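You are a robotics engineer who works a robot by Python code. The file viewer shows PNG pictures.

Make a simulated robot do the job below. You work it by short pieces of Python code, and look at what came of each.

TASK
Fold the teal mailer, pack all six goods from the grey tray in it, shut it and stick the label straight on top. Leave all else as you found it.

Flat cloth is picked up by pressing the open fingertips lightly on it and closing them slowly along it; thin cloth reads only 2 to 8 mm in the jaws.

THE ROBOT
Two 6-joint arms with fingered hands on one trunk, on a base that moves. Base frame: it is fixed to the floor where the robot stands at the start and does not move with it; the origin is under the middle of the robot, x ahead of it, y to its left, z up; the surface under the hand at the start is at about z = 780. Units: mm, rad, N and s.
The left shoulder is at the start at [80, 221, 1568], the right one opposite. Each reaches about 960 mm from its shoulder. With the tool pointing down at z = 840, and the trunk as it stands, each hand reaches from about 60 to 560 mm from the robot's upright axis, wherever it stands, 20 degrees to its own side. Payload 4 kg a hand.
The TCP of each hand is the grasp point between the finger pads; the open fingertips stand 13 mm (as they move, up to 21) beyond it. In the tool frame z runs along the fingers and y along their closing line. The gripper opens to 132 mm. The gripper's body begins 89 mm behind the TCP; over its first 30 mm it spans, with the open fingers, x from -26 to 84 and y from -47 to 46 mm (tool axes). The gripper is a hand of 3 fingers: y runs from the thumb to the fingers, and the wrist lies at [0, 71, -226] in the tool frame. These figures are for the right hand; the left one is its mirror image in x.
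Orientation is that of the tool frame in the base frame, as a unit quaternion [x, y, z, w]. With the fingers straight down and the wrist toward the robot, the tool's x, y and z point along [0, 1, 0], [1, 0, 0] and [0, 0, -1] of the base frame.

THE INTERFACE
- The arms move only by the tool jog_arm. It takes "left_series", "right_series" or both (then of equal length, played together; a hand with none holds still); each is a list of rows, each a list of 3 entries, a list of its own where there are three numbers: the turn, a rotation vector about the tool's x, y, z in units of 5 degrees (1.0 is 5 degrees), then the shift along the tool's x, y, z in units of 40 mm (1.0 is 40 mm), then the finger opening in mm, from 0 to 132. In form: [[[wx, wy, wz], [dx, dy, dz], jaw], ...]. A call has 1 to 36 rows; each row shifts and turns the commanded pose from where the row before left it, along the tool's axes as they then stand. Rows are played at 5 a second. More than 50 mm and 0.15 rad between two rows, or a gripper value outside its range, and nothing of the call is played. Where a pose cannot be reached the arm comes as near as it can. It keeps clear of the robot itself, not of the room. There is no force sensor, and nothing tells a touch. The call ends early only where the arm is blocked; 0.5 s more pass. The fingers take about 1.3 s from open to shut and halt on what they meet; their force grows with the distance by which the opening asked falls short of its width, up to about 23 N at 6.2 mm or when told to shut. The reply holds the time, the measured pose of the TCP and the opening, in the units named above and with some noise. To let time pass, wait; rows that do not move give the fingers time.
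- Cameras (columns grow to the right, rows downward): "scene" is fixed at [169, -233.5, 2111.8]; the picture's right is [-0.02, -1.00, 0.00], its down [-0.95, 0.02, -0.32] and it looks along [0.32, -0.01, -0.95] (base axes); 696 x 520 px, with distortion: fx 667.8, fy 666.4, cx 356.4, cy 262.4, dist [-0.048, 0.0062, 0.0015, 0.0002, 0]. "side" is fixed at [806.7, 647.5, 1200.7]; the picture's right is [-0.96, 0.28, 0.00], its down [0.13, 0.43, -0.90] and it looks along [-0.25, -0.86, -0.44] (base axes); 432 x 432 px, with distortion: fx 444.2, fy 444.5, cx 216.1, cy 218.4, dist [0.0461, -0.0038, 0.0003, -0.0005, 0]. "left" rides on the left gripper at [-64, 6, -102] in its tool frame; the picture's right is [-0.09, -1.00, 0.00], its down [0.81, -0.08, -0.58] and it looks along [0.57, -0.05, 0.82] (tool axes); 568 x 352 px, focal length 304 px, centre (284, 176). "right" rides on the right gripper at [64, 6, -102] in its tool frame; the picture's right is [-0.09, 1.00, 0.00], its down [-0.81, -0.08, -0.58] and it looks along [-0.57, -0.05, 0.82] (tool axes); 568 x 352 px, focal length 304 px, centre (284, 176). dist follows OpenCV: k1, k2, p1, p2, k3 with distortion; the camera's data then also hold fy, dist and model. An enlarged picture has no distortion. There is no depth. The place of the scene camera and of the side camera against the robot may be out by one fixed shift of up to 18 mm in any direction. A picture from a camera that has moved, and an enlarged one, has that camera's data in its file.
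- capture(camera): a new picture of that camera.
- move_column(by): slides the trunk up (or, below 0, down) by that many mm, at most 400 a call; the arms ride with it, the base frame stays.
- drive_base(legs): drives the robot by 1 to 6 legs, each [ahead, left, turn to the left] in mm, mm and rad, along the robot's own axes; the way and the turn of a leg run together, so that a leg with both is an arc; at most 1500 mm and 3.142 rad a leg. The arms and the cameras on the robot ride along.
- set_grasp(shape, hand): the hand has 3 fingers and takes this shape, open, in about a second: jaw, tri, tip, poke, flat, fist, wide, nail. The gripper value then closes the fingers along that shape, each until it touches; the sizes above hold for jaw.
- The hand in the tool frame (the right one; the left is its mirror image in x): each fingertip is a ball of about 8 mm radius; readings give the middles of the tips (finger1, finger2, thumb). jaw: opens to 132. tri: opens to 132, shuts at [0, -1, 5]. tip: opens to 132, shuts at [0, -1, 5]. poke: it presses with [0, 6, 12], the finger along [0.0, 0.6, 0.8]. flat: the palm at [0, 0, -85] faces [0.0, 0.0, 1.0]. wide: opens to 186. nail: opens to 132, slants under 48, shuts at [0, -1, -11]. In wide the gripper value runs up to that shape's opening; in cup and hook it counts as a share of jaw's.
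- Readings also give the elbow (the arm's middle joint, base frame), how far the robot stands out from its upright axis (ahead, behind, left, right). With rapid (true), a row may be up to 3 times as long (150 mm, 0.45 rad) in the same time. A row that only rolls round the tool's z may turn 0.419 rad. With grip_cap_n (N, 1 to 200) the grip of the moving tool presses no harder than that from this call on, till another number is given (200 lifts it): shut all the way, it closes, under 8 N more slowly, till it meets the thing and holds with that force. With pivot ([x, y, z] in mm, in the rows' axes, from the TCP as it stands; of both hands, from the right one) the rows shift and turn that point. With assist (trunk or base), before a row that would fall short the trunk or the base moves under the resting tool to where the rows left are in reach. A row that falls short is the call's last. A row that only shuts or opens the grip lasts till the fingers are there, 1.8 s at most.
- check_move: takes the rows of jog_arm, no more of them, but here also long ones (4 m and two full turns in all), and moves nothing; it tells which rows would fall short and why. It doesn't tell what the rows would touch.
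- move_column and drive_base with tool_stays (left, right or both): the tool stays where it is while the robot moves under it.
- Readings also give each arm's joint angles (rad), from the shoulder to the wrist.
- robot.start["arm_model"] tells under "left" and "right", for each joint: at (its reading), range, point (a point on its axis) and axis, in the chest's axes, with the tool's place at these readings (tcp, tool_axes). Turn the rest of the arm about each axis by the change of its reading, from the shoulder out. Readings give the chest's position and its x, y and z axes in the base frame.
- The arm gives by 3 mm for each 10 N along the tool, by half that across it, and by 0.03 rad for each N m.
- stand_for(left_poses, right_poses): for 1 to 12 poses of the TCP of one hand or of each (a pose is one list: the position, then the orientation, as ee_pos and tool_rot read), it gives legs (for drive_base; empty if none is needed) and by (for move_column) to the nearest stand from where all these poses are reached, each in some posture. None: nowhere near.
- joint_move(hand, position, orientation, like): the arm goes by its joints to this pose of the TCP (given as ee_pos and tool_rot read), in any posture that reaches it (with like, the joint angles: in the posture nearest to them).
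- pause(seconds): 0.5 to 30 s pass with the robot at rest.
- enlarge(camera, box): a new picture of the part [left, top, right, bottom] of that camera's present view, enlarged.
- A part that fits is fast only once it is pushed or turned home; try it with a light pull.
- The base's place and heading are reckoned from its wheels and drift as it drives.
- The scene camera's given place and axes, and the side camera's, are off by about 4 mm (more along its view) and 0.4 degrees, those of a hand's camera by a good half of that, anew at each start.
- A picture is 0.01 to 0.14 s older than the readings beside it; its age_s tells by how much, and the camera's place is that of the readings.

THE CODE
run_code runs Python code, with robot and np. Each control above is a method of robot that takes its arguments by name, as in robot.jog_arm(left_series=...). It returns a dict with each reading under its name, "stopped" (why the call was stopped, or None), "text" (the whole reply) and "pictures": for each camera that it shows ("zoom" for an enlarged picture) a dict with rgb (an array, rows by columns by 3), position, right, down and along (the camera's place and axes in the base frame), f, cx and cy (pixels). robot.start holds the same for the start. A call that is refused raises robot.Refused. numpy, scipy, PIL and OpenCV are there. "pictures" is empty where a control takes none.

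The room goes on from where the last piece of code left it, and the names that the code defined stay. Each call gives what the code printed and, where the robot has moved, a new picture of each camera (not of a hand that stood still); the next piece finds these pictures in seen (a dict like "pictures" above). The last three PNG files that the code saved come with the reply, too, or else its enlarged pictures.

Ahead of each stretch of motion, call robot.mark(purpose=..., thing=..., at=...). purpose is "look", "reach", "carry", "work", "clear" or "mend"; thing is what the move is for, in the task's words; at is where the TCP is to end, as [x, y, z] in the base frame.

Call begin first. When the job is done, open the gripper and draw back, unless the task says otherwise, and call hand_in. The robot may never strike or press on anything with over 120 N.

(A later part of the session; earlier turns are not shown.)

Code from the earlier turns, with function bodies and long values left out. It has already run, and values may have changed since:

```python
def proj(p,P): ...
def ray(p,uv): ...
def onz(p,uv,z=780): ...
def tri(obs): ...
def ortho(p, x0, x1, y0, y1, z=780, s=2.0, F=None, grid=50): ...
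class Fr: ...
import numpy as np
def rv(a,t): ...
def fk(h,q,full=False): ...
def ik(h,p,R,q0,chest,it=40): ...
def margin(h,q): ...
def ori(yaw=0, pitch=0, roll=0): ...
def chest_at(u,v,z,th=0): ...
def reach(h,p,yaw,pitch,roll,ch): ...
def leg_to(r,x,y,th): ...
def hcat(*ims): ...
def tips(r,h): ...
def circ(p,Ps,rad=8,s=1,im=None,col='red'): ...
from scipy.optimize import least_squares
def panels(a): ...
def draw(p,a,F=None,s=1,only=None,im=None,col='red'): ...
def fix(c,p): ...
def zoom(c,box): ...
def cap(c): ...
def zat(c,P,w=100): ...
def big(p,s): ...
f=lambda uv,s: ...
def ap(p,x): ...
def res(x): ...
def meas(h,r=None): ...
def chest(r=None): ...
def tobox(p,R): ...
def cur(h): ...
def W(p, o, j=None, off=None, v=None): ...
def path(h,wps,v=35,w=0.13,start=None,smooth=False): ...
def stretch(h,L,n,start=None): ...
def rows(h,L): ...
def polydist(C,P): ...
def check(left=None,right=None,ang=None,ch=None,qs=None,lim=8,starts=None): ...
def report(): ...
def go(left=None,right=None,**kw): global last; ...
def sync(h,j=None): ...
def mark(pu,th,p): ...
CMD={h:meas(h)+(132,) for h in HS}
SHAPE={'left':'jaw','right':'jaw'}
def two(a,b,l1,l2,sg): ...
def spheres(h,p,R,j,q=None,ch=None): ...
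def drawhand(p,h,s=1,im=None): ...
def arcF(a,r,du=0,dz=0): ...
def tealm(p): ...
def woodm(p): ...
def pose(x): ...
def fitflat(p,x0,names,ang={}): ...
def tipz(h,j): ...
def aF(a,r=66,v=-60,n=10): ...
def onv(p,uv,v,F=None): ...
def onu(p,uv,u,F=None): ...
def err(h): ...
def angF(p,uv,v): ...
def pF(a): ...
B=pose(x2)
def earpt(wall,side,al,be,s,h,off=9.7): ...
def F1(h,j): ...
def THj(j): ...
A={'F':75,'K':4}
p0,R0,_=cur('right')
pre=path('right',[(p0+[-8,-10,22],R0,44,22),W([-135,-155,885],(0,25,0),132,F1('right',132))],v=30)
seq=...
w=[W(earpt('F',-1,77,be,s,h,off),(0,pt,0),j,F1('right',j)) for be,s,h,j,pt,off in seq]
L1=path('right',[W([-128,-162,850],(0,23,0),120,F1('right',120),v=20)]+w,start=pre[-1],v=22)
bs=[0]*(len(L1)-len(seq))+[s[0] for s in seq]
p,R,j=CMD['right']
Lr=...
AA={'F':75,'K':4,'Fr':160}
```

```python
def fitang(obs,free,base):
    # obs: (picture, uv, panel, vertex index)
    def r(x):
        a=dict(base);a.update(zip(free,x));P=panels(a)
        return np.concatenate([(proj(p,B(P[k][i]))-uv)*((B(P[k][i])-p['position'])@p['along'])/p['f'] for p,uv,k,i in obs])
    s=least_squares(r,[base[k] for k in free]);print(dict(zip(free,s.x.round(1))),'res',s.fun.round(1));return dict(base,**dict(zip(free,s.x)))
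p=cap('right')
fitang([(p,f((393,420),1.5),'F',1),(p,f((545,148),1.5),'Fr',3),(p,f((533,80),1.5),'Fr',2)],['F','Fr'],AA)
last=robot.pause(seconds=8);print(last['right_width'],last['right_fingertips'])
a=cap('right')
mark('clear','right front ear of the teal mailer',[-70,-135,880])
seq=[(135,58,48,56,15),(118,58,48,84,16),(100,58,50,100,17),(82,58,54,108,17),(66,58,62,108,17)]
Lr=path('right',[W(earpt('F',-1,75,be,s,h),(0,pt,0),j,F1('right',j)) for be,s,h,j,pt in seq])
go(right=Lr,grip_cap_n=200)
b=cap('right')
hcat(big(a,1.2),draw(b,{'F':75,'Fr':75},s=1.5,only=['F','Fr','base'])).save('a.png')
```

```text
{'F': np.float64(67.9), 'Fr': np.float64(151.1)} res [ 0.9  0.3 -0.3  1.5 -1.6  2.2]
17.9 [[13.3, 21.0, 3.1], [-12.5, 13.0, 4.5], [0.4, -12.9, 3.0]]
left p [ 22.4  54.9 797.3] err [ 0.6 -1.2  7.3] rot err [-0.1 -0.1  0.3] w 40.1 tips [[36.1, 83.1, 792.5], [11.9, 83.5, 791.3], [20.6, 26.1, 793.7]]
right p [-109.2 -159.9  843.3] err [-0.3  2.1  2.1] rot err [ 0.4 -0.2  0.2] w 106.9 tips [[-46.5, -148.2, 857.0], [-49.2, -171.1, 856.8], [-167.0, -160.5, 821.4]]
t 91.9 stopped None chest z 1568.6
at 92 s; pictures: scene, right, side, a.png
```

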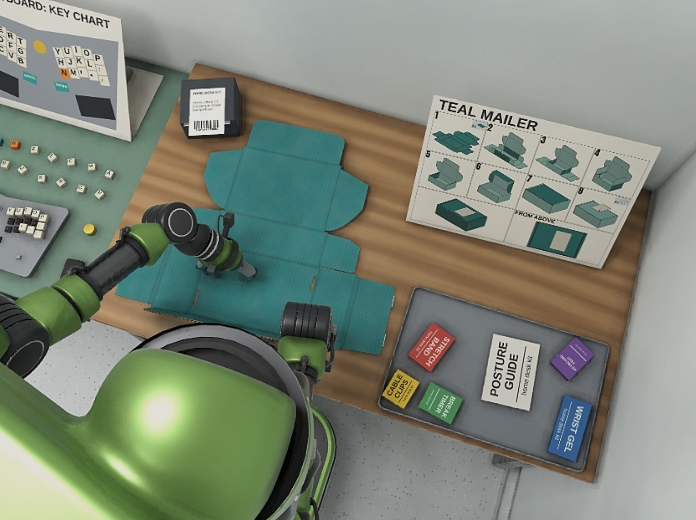

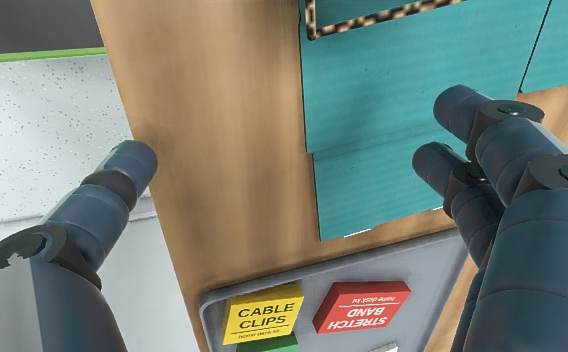

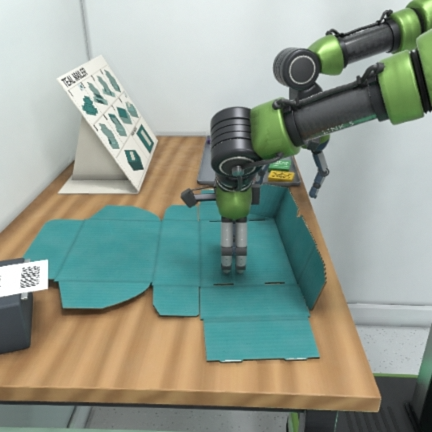

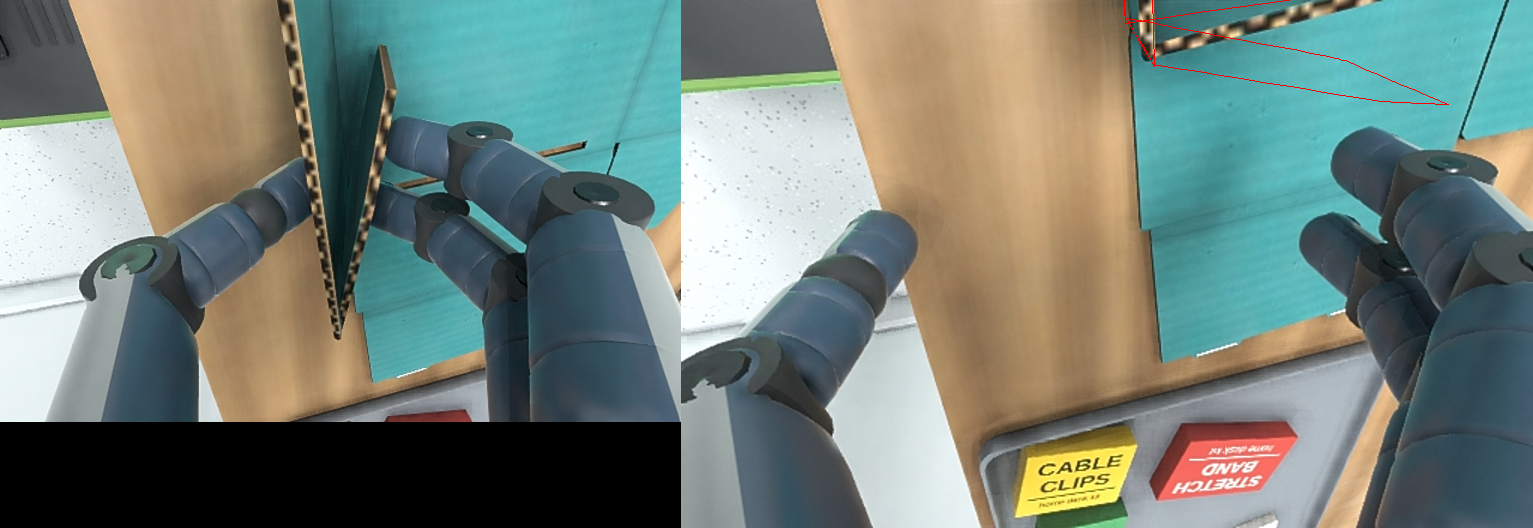

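```python
fitang([(a,f((338,337),1.2),'F',1),(a,f((390,93),1.2),'Fr',3),(a,f((383,47),1.2),'Fr',2)],['F','Fr'],AA)
z1=zat('side',[-60,-110,830],90);z2=zat('scene',[-60,-110,830],90)
AA={'F':75,'Fr':97}
hcat(draw(z1,AA,s=1.6,only=['F','Fr']),draw(z2,AA,s=1.2,only=['F','Fr'])).save('a.png')
draw(b,AA,s=1.5,only=['F','Fr']).save('b.png')
```

```text
{'F': np.float64(73.1), 'Fr': np.float64(164.6)} res [ 0.1  0.2  0.4  1.4 -1.2  2.3]
at 92 s; pictures: a.png, b.png
```

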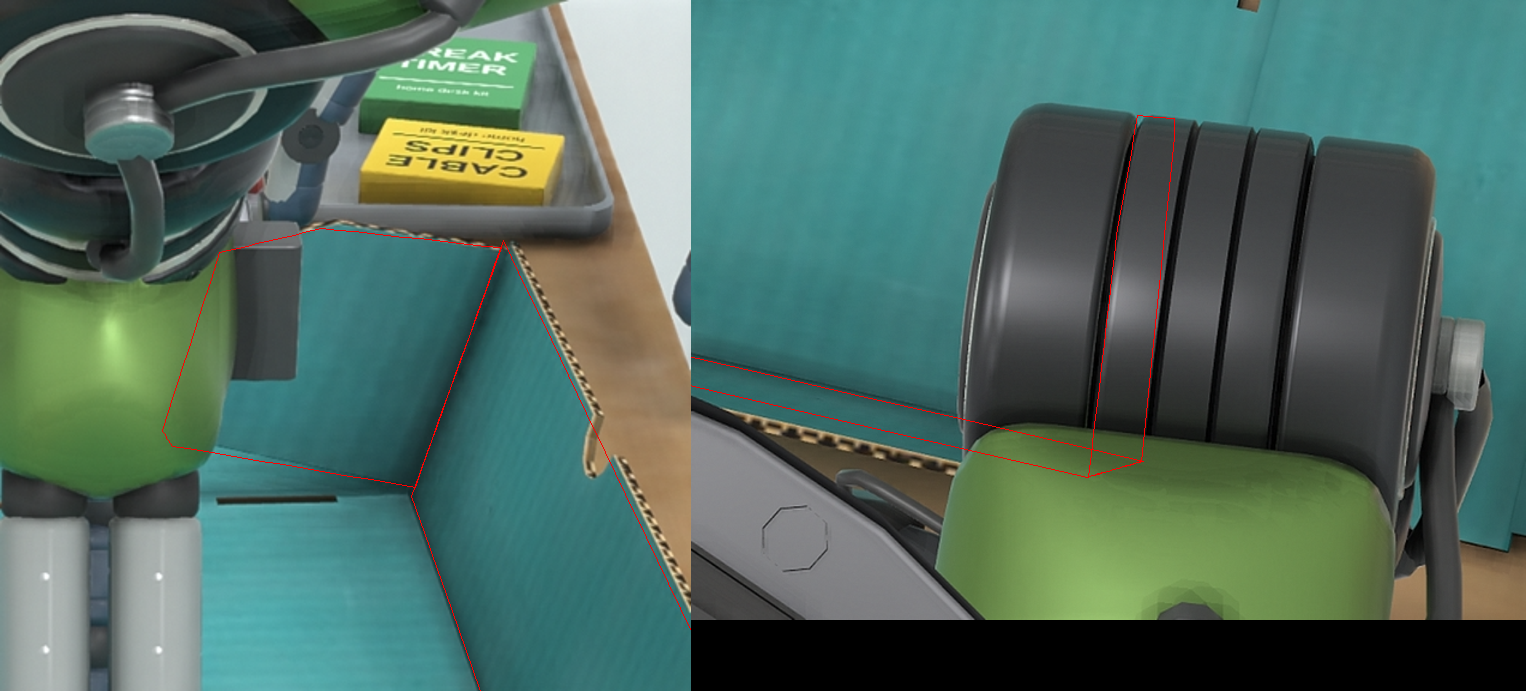

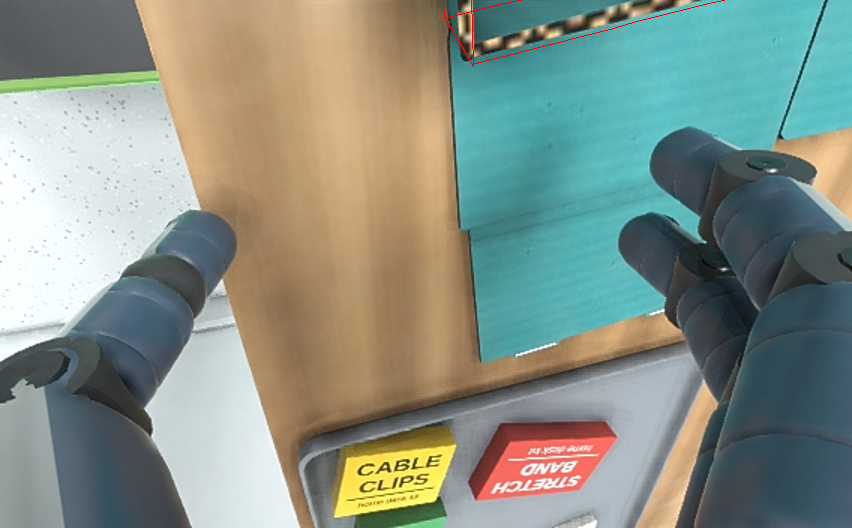

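```python
A={'F':74,'Fr':97,'K':4}
pl,Rl,_=cur('left')
oL=(90,0,0)
Ll=path('left',[(pl+[4,0,22],Rl,40,12),W([120,45,818],oL,40,v=26),W([124,45,803],oL,40,v=8),W([124,45,790.5],oL,40,v=5)])
def rotO(p,ph,O=(79.5,782)):
    c,s=np.cos(np.radians(ph)),np.sin(np.radians(ph));x,z=p[0]-O[0],p[2]-O[1];return np.array([O[0]+c*x+s*z,p[1],O[1]-s*x+c*z])
P0=np.array([-79.5-58*np.cos(np.radians(74)),-30,782+58*np.sin(np.radians(74))]);TIP=np.array([0,0,4.5])
Lr=path('right',[W([-112,-150,905],(0,17,0),80,v=30),W(P0+[-10,-8,52],(0,16,0),50,TIP,v=30),W(P0,(0,16,0),36,TIP,v=14)])
q=check(Ll,Lr,A)
st2={'left':Ll[-1],'right':Lr[-1]}
Lt=path('right',[W(rotO(P0,ph),(0,np.interp(ph,[0,45],[16,10]),0),0,TIP) for ph in(3,8,14,20,26,32,38,43,46)],start=Lr[-1])
check(None,Lt,None,qs=q,starts=st2)
n=max(len(Ll),len(Lr)+len(Lt))
print(robot.check_move(left_series=rows('left',Ll+Ll[-1:]*(n-len(Ll))),right_series=rows('right',Lr+Lt))['text'][:300])
```

```text
rows 11 margins {'left': (np.float64(0.68), 'j4', 10), 'right': (np.float64(0.14), 'j6', 2)} max dq {'left': np.float64(0.09), 'right': np.float64(0.13)}
   left/f1tip/table (-2.5, 10); left/f2tip/table (-2.5, 10); left/thtip/table (-2.5, 10); hands ((105.8), 'fore', 'wrist', 10); left/f1tip/K (-7.0, 10); left/f2tip/K (-8.7, 10); left/thtip/K (-7.8, 10); left/f1d/K (1.5, 10); left/f2d/K (-0.2, 10); left/thd/K (1.3, 10); left/f1d/table (6.0, 10); left/f2d/table (6.0, 10); left/thd/table (6.6, 10)
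rows 9 margins {'left': (np.float64(0.68), 'j4', 8), 'right': (np.float64(0.0), 'j6', 5)} max dq {'left': 0, 'right': np.float64(0.07)}
   hands ((52.4), 'fore', 'cam', 8); right/UNREACH (-46.5, 8)
right hand would fall short: row 18, 19, 20 (row 18: joint 5 at its end (1 is at the shoulder); short by 20.0 mm and 0.017 rad; no clear posture reaches the last pose from here; it does with the base 200.0 mm ahead and 0.0 to the left; it does with the tool turned by [0.14, -0.227, 0.035] rad about
at 92 s; pictures: scene, side
```

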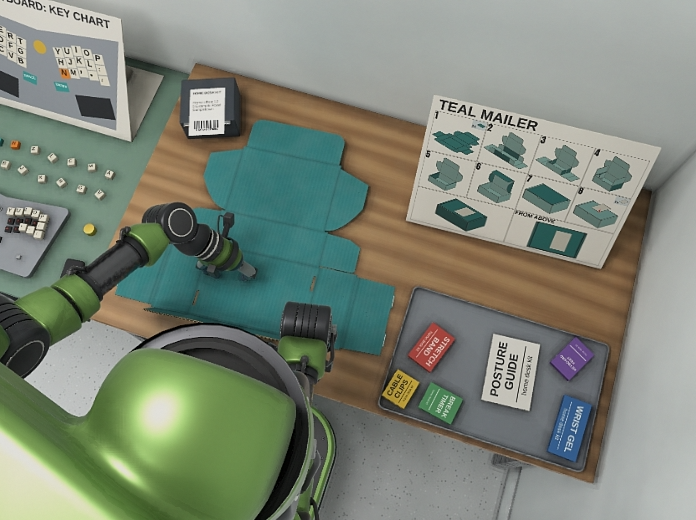

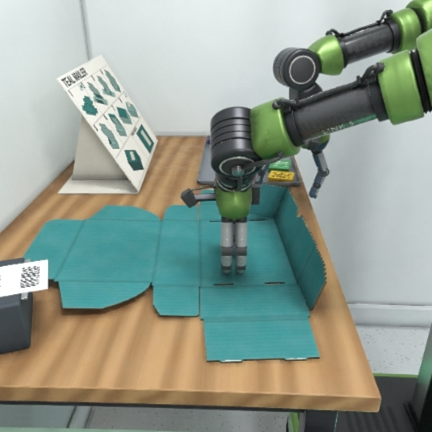

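```python
for pe in(18,20,22,25):
    Lt=path('right',[W(rotO(P0,ph),(0,np.interp(ph,[0,20,45],[16,16,pe]),0),0,TIP) for ph in(3,8,14,20,26,32,38,43,46)],start=Lr[-1])
    print(pe);check(None,Lt,None,qs=q,starts=st2)
```

```text
18
rows 9 margins {'left': (np.float64(0.68), 'j4', 8), 'right': (np.float64(0.0), 'j6', 8)} max dq {'left': 0, 'right': np.float64(0.05)}
   hands ((59.7), 'fore', 'cam', 8)
20
rows 9 margins {'left': (np.float64(0.68), 'j4', 8), 'right': (np.float64(0.04), 'j6', 8)} max dq {'left': 0, 'right': np.float64(0.05)}
   hands ((61.8), 'fore', 'cam', 8)
22
rows 9 margins {'left': (np.float64(0.68), 'j4', 8), 'right': (np.float64(0.07), 'j6', 8)} max dq {'left': 0, 'right': np.float64(0.05)}
   hands ((63.9), 'fore', 'cam', 8)
25
rows 9 margins {'left': (np.float64(0.68), 'j4', 8), 'right': (np.float64(0.12), 'j6', 6)} max dq {'left': 0, 'right': np.float64(0.05)}
   hands ((67.3), 'fore', 'cam', 8)
at 92 s; pictures: none, as the robot has not moved
```

```python
mark('reach','front wall of the teal mailer',Lr[-1][0])
go(Ll,Lr)
draw(cap('right'),A,s=1.5,only=['F','Fr','base']).save('a.png')
draw(zoom('side',[100,130,360,390]),A,s=2.2).save('b.png')
```

```text
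left p [123.1  44.7 796.8] err [-0.9 -0.3  6.3] rot err [-0.2 -0.   0.2] w 40.8 tips [[135.4, 73.5, 791.9], [111.2, 72.8, 790.8], [122.6, 15.9, 793.3]]
right p [-97.5 -29.4 843.4] err [-0.8  0.6  1.3] rot err [ 0.2 -0.3  0.2] w 33.5 tips [[-73.8, -17.0, 844.5], [-72.9, -41.6, 845.2], [-119.5, -29.5, 834.0]]
t 94.8 stopped None chest z 1568.7
at 95 s; pictures: scene, right, left, side, a.png, b.png
```

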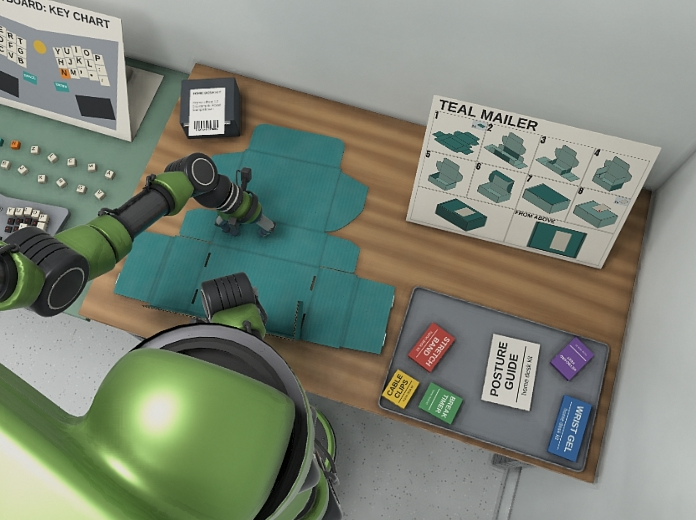

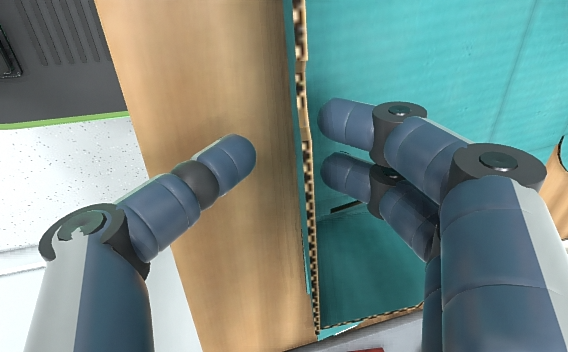

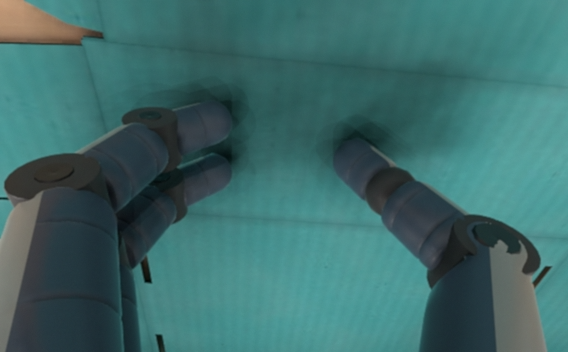

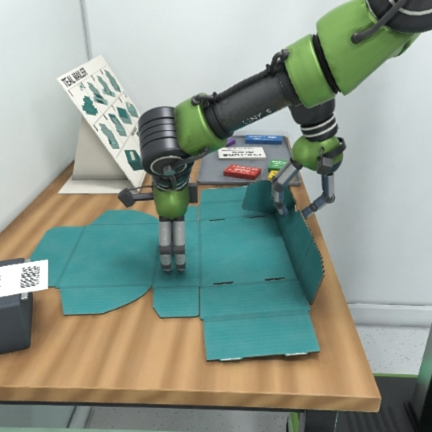

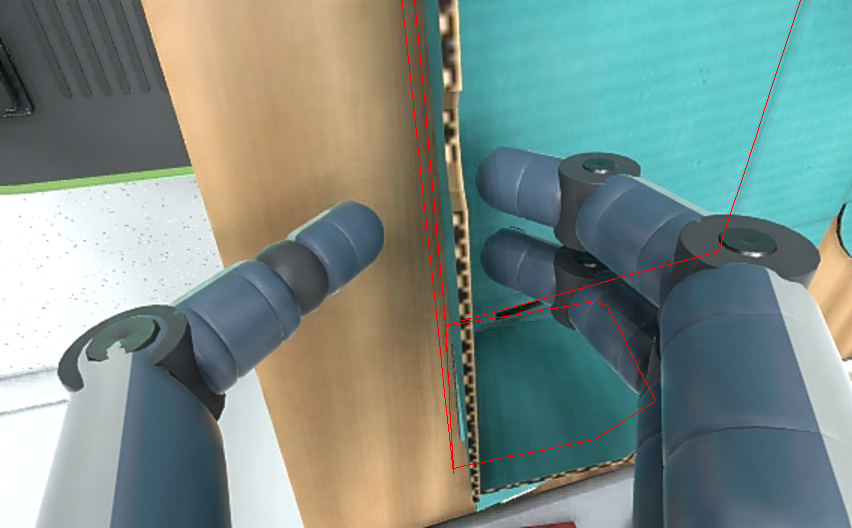

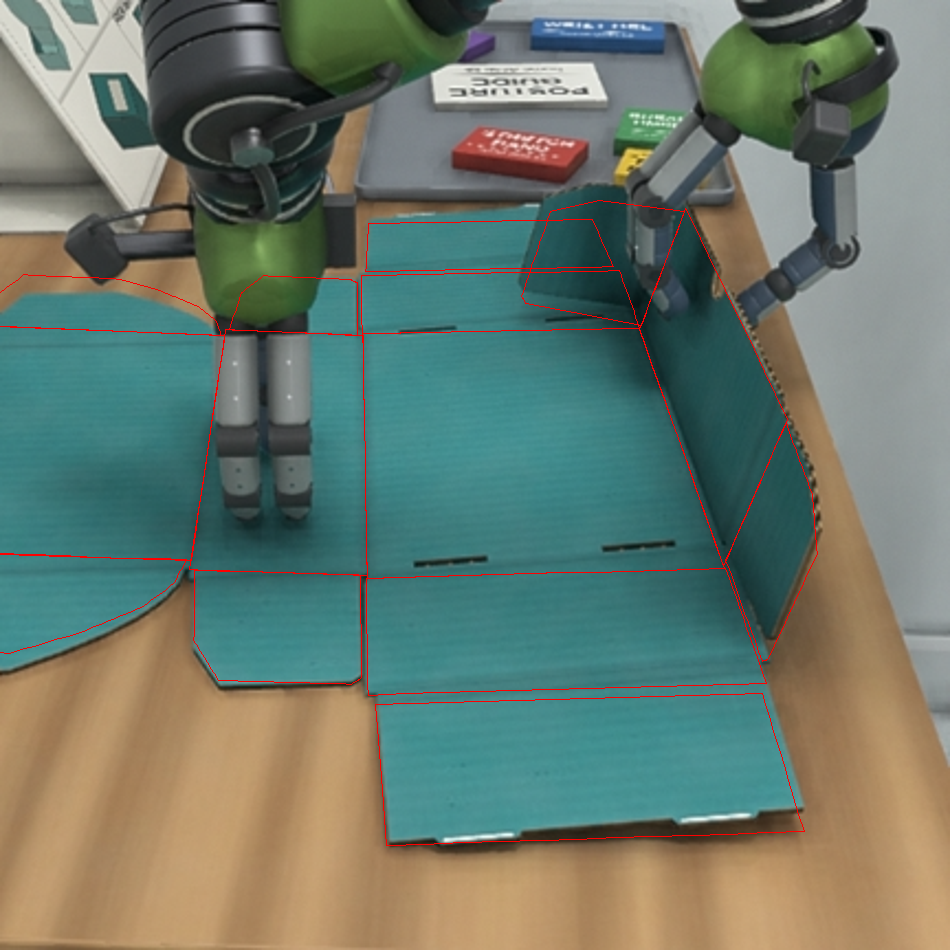

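```python
go(right=path('right',[W(rotO(P0,2.5),(0,14,0),18,TIP),W(rotO(P0,2.5),(0,14,0),0,TIP),W(rotO(P0,2.5),(0,14,0),0,TIP)]),grip_cap_n=9)
print(last['right_width'])
def tilt(phs): return path('right',[W(rotO(P0,ph),(0,np.interp(ph,[0,20,45],[14,14,20]),0),0,TIP) for ph in phs])
Lt=tilt((6,11,17,23,29,35,40,44,46))
mark('work','back wall of the teal mailer',Lt[-1][0])
go(right=Lt)
big(zoom('side',[100,70,400,370]),2.2).save('a.png')
```

```text
left p [123.   44.6 796.9] err [-1.  -0.4  6.4] rot err [ 0.1 -0.2  0.3] w 40.7 tips [[135.3, 73.5, 792.2], [111.1, 72.6, 791.0], [122.6, 15.8, 793.2]]
right p [-94.9 -28.9 850.9] err [-0.9  1.1  1.2] rot err [ 0.2 -0.2  0.1] w 1.8 tips [[-83.7, -16.5, 848.9], [-83.3, -41.1, 848.2], [-100.0, -29.2, 846.4]]
t 96.9 stopped None chest z 1567.1
1.8
left p [124.5  44.6 796.9] err [ 0.5 -0.4  6.4] rot err [ 0.3 -0.3  0.5] w 40.7 tips [[136.7, 73.6, 792.3], [112.5, 72.7, 791.1], [124.2, 15.9, 793.2]]
right p [ -7.1 -29.9 953.4] err [-3.6  0.1  2.6] rot err [0.2 0.8 0.3] w 1.2 tips [[6.2, -18.8, 951.9], [6.2, -42.3, 951.9], [-11.8, -30.2, 948.5]]
t 99.3 stopped None chest z 1567.4
at 99 s; pictures: scene, right, side, a.png
```

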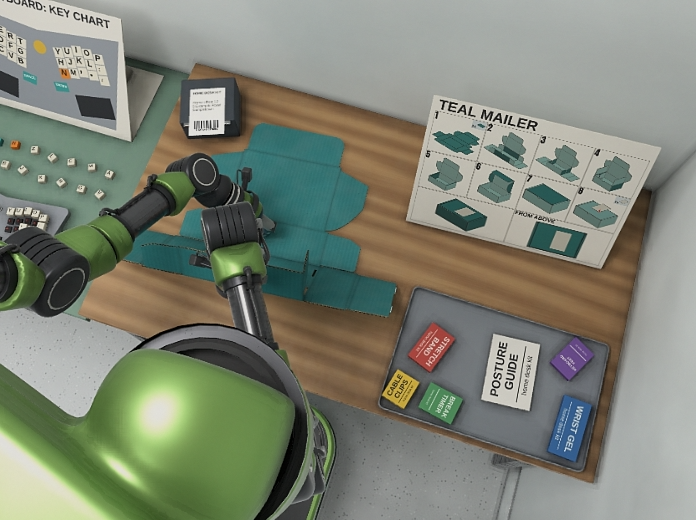

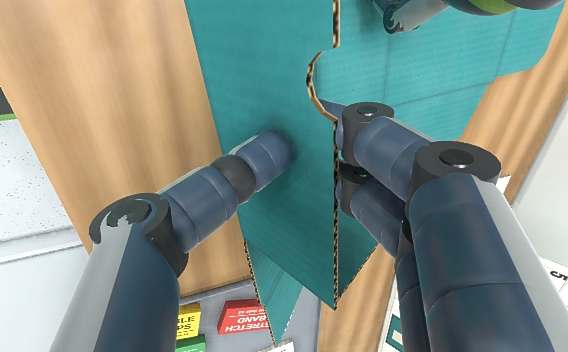

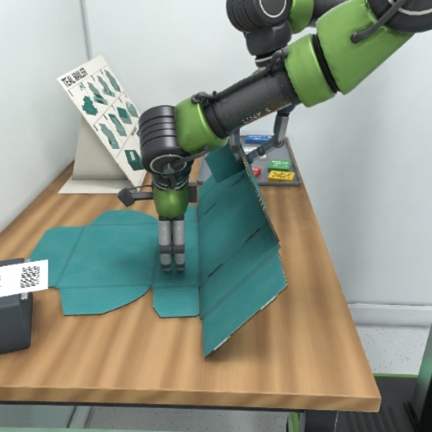

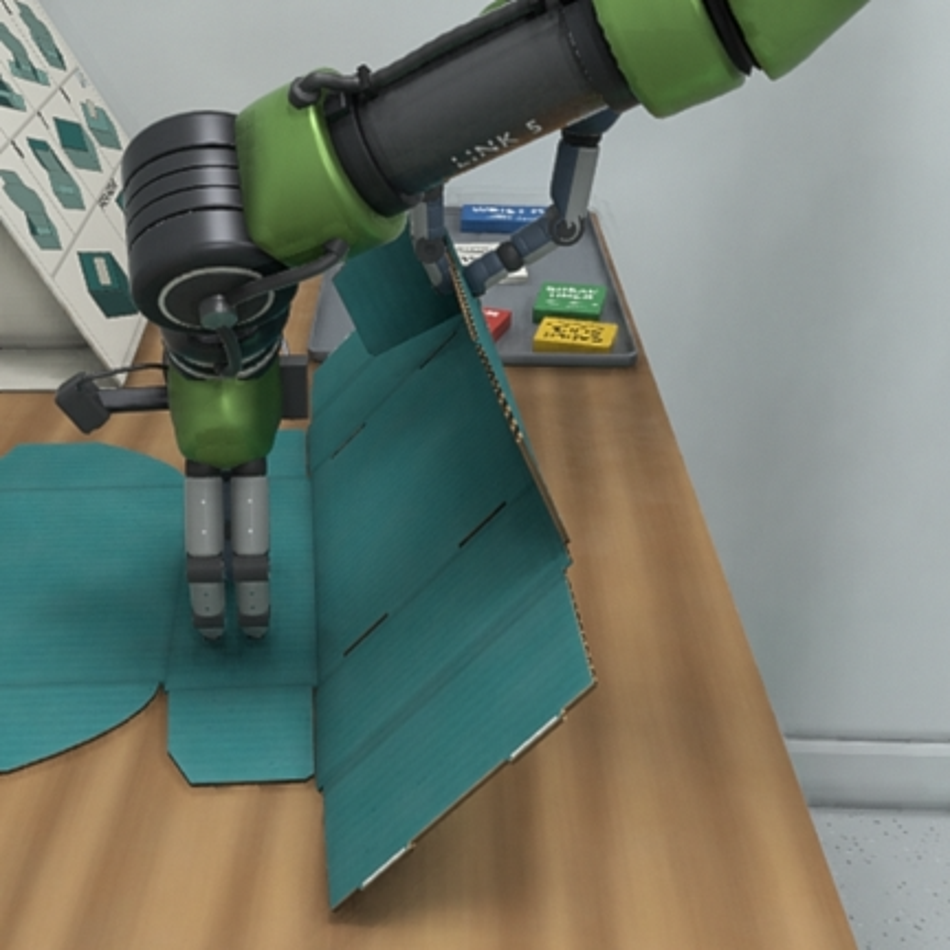

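```python
z=zoom('side',[100,70,400,370])
def tiltof(z,uv,v,s):
    P=onv(z,f(uv,s),v);print(P.round(1),np.degrees(np.arctan2(P[2]-782,79.5-P[0])).round(1),np.hypot(P[2]-782,79.5-P[0]).round(1))
tiltof(z,(596,682),281.5,2.2);tiltof(z,(332,908),281.5,2.2)
last=robot.pause(seconds=15)
go(right=tilt((41,35,29,24,21)))
p0,R0,_=cur('right')
mark('clear','front wall of the teal mailer',p0+[0,0,40])
go(right=path('right',[(p0,R0,25,9),(p0+[0,0,2],R0,50,9),(p0+[-3,0,12],R0,60,9)]),grip_cap_n=200)
z=zoom('side',[100,70,400,370]);big(z,2.2).save('a.png')
```

```text
[-24.1 281.5 896.6] 47.9 154.5
[ 75.8 281.5 789.5] 63.5 8.3
left p [124.6  44.4 797. ] err [ 0.6 -0.6  6.5] rot err [ 0.1 -0.1  0.3] w 40.1 tips [[136.9, 73.2, 792.3], [112.7, 72.4, 791.1], [124.2, 15.6, 793.3]]
right p [-65.8 -29.  902.6] err [-0.8  1.   1.5] rot err [-0.  -0.1  0.1] w 1.5 tips [[-58.1, -16.6, 900.4], [-57.1, -41.3, 901.1], [-71.7, -29.6, 897.9]]
t 115.9 stopped None chest z 1567.2
left p [124.5  44.8 797.1] err [ 0.5 -0.2  6.6] rot err [ 0.1 -0.2  0.3] w 39.1 tips [[136.8, 73.7, 792.4], [112.6, 72.9, 791.2], [124.0, 16.0, 793.4]]
right p [-69.3 -30.  914.6] err [-1.3  0.   1.5] rot err [-0.  -0.1  0.1] w 59.5 tips [[-32.5, -17.3, 919.2], [-30.7, -42.2, 920.2], [-105.7, -30.2, 900.5]]
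t 118.0 stopped None chest z 1568.1
at 118 s; pictures: scene, right, side, a.png
```

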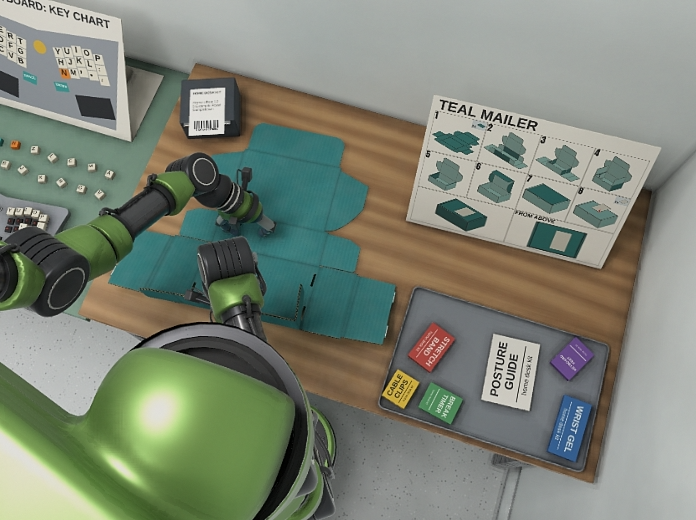

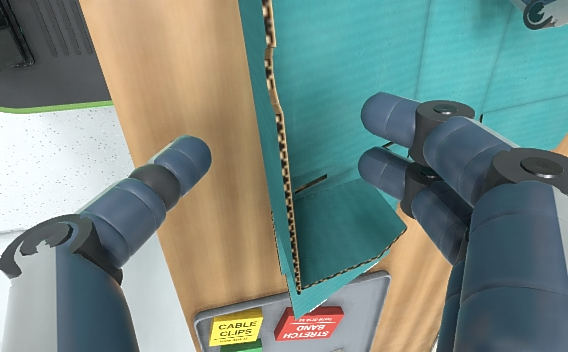

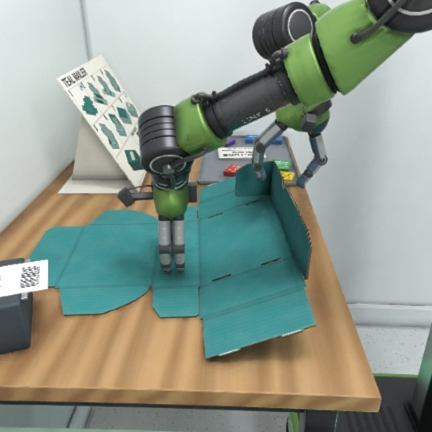

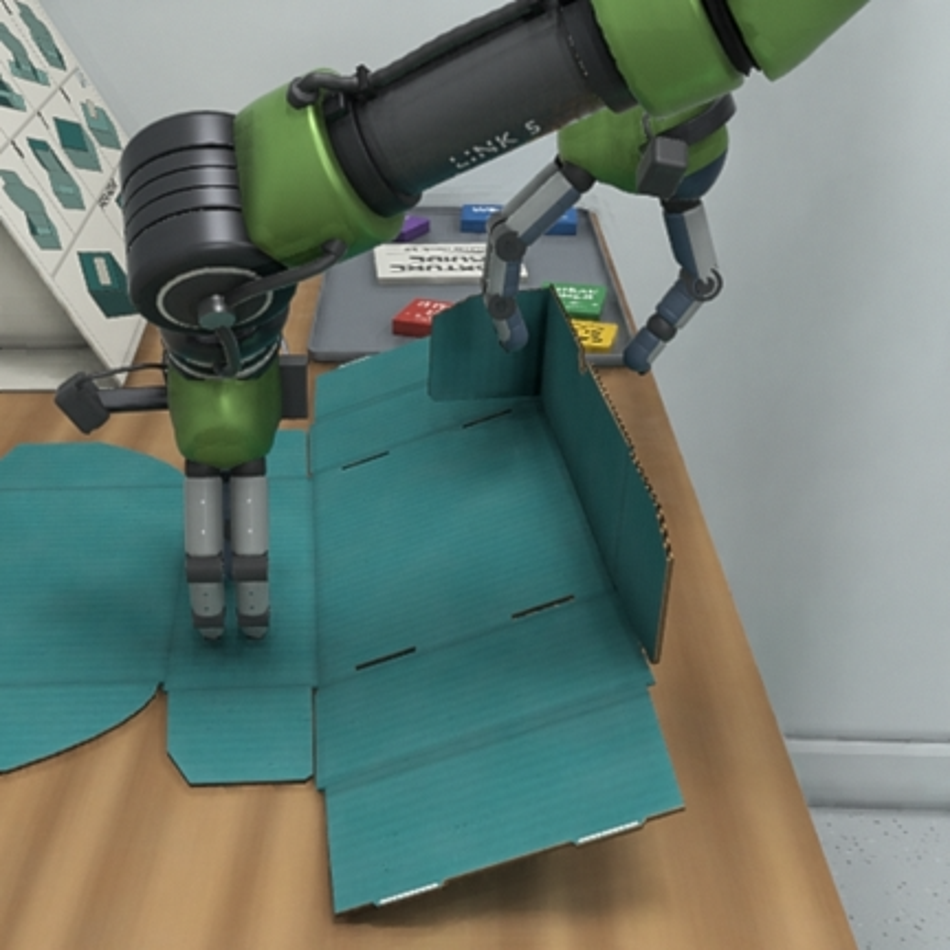

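```python
tiltof(z,(684,806),281.5,2.2)
a=onv(z,f((612,592),2.2),118);b=onv(z,f((634,455),2.2),117.5);c=onv(z,f((543,400),2.2),-118);d=onv(z,f((552,288),2.2),-117.5)
print(a,c,d,np.degrees(np.arctan2(a[2]-782,79.5-a[0])),np.degrees(np.arctan2(d[2]-c[2],c[0]-d[0])))
def tilted(ph):
    class T_(Fr):
        def __call__(s,P):
            P=np.array(P,float);c_,s_=np.cos(np.radians(ph)),np.sin(np.radians(ph));x=P[...,0]-79.5;z_=P[...,2]-782
            Q=P.copy();Q[...,0]=79.5+c_*x+s_*z_;Q[...,2]=782-s_*x+c_*z_;return B(Q)
    return T_(0,0,0)
draw(z,{'F':74,'Fr':97,'K':19},F=tilted(19),s=2.2).save('a.png')
draw(cap('right'),{'F':74,'Fr':97,'K':19},F=tilted(19),s=1.5).save('b.png')
```

```text
[-63.1 281.5 836.5] 20.9 152.7
[-66.92372107 118.         834.78780005] [ -68.44906919 -118.          835.43000895] [ -69.95251926 -117.5         911.49870446] 19.824942824447607 88.8677322601782
at 118 s; pictures: a.png, b.png
```

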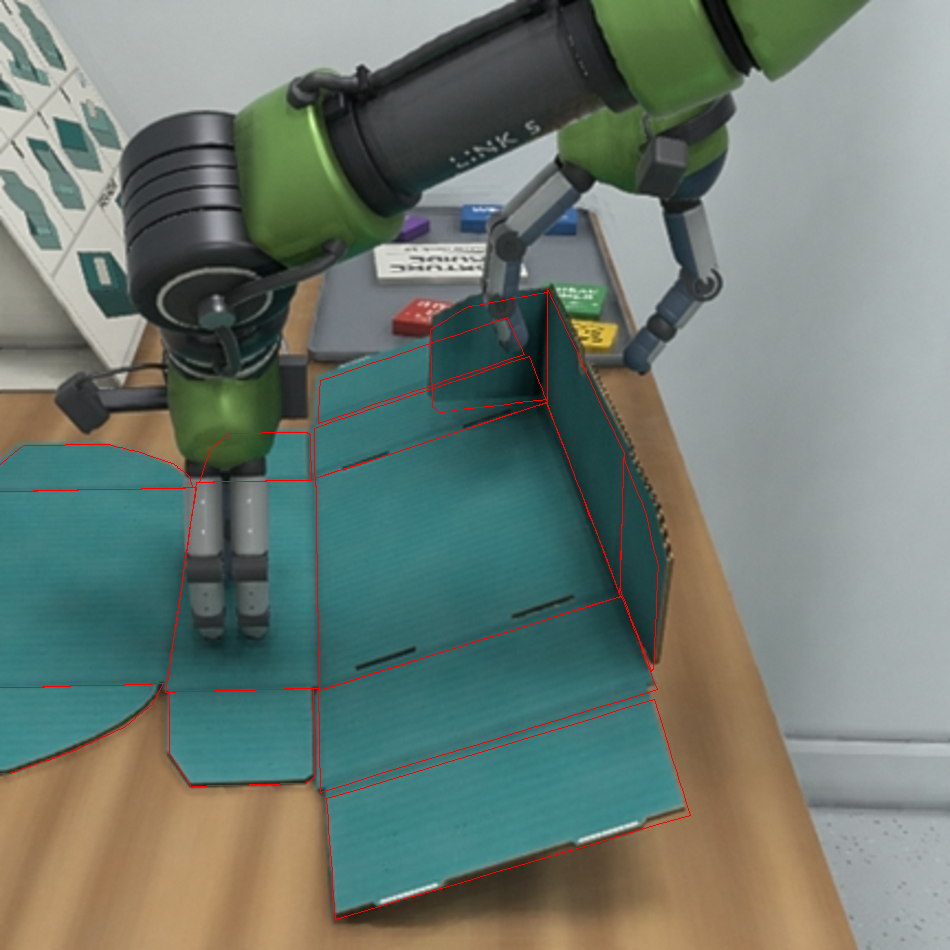

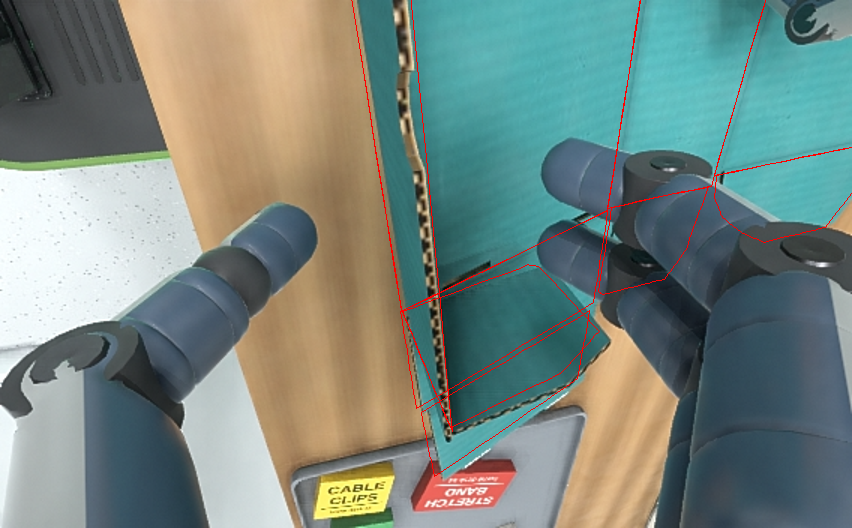

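```python
_panels=panels
def panels(a):
    P=_panels(a);ph=np.radians(a.get('tilt',0))
    if ph:
        for k,Q in P.items():
            x=Q[:,0]-79.5;z_=Q[:,2]-782;Q[:,0]=79.5+np.cos(ph)*x+np.sin(ph)*z_;Q[:,2]=782-np.sin(ph)*x+np.cos(ph)*z_
    return P
A={'F':70,'Fr':97,'K':20,'tilt':20}
oR=(25,42,0);jr=60
p0,R0,_=cur('right')
Lr=path('right',[(p0+[-8,-12,28],R0,60,22),W([-135,-150,915],(10,28,0),jr,THj(jr),v=36),W([-120,-205,830],oR,jr,THj(jr),v=32),W([-98,-198,802],oR,jr,THj(jr),v=20),W([-68,-186,798],oR,jr,THj(jr),v=12)])
q=check(None,Lr,A)
st2={'left':cur('left'),'right':Lr[-1]}
Ll=path('left',[W([120,45,812],oL,40,v=8),W([100,42,846],oL,40,v=16),W([10,22,846],oL,40,v=30),W([0,20,822],oL,40,v=10),W([-3,20,802],oL,40,v=6),W([-3,20,790.5],oL,40,v=4)])
def an(i):
    t=np.interp(Ll[i][0][2]-15,[783,812],[0,20]) if i>8 else 20
    return {'F':70,'Fr':97,'K':20,'tilt':t}
check(Ll,[Lr[-1]],an,qs=q)
def aS(side,a,r,u,n=11):
    a=np.radians(a);return np.array([u,side*(119.5+r*np.cos(a)+n*np.sin(a)),782+r*np.sin(a)-n*np.cos(a)])
print(aS(-1,24,68,-68))
```

```text
rows 13 margins {'left': (np.float64(0.68), 'j4', 0), 'right': (np.float64(0.0), 'j6', 1)} max dq {'left': np.float64(0.09), 'right': np.float64(0.32)}
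   hands ((99.9), 'fore', 'cam', 0); right/UNREACH (-1.8, 1)
rows 20 margins {'left': (np.float64(0.75), 'j4', 0), 'right': (np.float64(0.74), 'j2', 19)} max dq {'left': np.float64(0.1), 'right': 0}
   left/f1tip/table (-2.5, 19); left/f2tip/table (-2.5, 19); left/thtip/table (-2.5, 19); hands ((96.8), 'thd', 'f1tip', 16); left/f1tip/base (-0.7, 12); left/thtip/base (2.7, 12); left/f1d/base (7.4, 12); left/f2tip/base (3.4, 16); right/thtip/R (-9.1, 15); right/thd/R (-6.1, 15); right/thd/Ri (4.7, 14); left/f1d/table (6.0, 19); left/f2d/table (6.0, 19); left/thd/table (6.6, 19)
[ -68.         -186.09519419  799.6090917 ]
at 118 s; pictures: none, as the robot has not moved
```

```python
Lr=path('right',[(p0+[-6,-12,26],ori(0,20,0),60,22),W([-135,-150,912],(10,30,0),jr,THj(jr),v=36),W([-120,-205,830],oR,jr,THj(jr),v=32),W([-98,-198,802],oR,jr,THj(jr),v=20),W([-68,-186,798],oR,jr,THj(jr),v=12)])
check(None,Lr,A)
mark('reach','right side wall of the teal mailer',Lr[-1][0])
go(right=Lr)
draw(cap('right'),A,s=1.5).save('a.png')
```

```text
rows 13 margins {'left': (np.float64(0.68), 'j4', 0), 'right': (np.float64(0.09), 'j6', 0)} max dq {'left': np.float64(0.09), 'right': np.float64(0.31)}
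   hands ((102.8), 'fore', 'cam', 0)
left p [124.6  44.8 796.8] err [ 0.6 -0.2  6.3] rot err [0.2 0.  0.4] w 41.7 tips [[136.8, 73.7, 792.1], [112.6, 72.8, 791.0], [124.4, 15.4, 792.8]]
right p [ -45.7 -175.9  827.1] err [-1.5 -1.   0. ] rot err [-0.1 -0.2  0.2] w 59.9 tips [[-21.8, -151.1, 848.6], [-12.0, -173.5, 850.1], [-68.8, -187.0, 797.6]]
t 121.2 stopped None chest z 1568.1
at 121 s; pictures: scene, right, side, a.png
```

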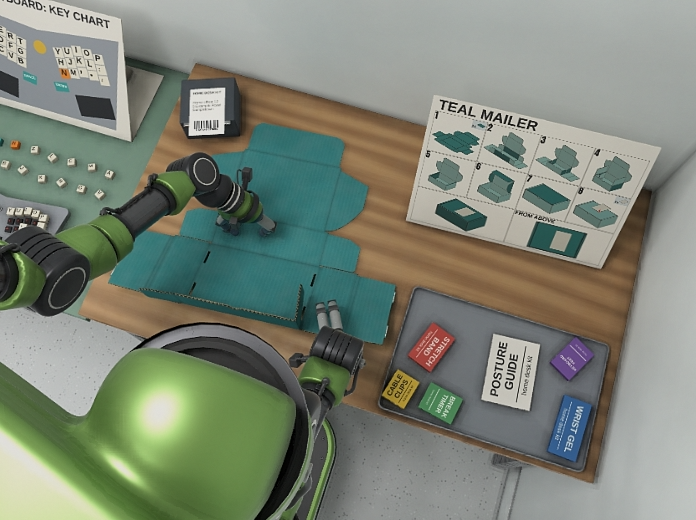

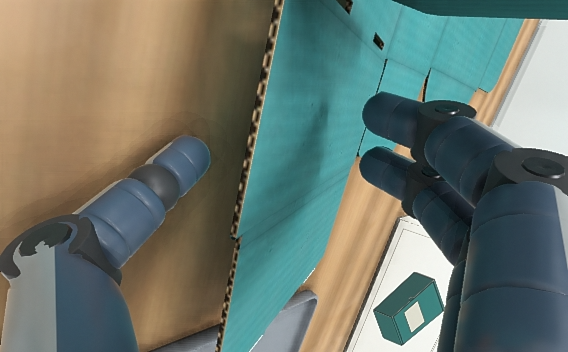

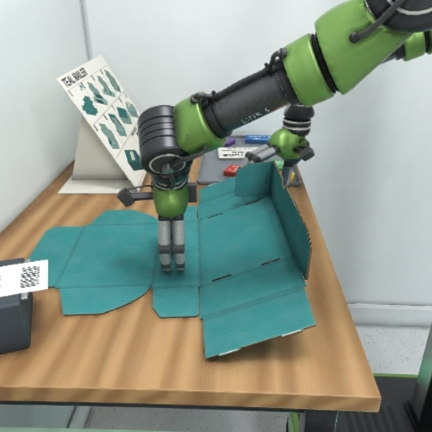

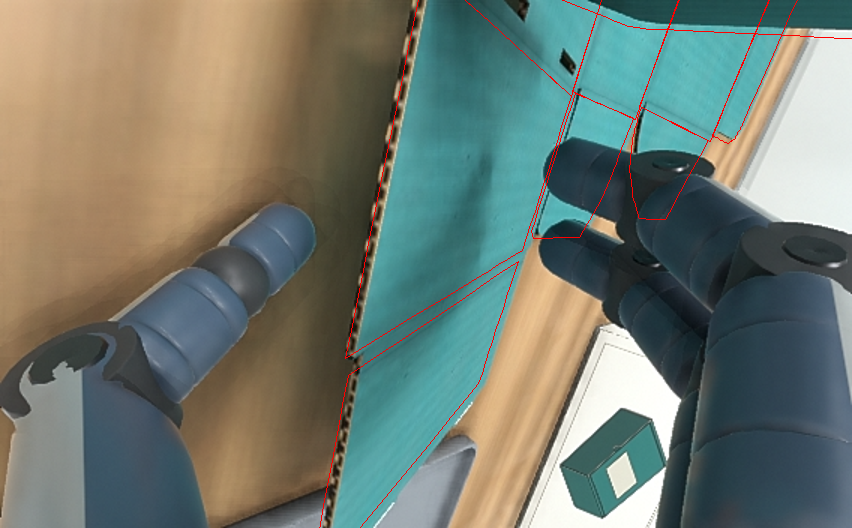

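```python
mark('work','teal mailer',Ll[-1][0])
go(Ll,path('right',[W([-64,-186,798],oR,jr,THj(jr))]))
A={'F':70,'Fr':97,'K':20,'R':28}
zc=zoom('scene',[100,100,420,400]);draw(zc,A,s=1.5).save('a.png')
draw(zoom('side',[0,100,360,400]),A,s=2.3).save('b.png')
```

```text
left p [ -3.1  17.5 797. ] err [-0.1 -2.5  6.5] rot err [-0.2 -0.4  0.4] w 40.4 tips [[9.2, 46.4, 792.2], [-15.0, 45.5, 790.9], [-2.2, -12.1, 793.2]]
right p [ -40.3 -175.5  825.8] err [-0.2 -0.6 -1.3] rot err [ 0.1 -0.3 -0. ] w 60.1 tips [[-16.4, -150.9, 847.4], [-6.6, -173.4, 848.9], [-65.2, -186.8, 795.5]]
t 125.7 stopped None chest z 1568.2
at 126 s; pictures: scene, right, left, side, a.png, b.png
```

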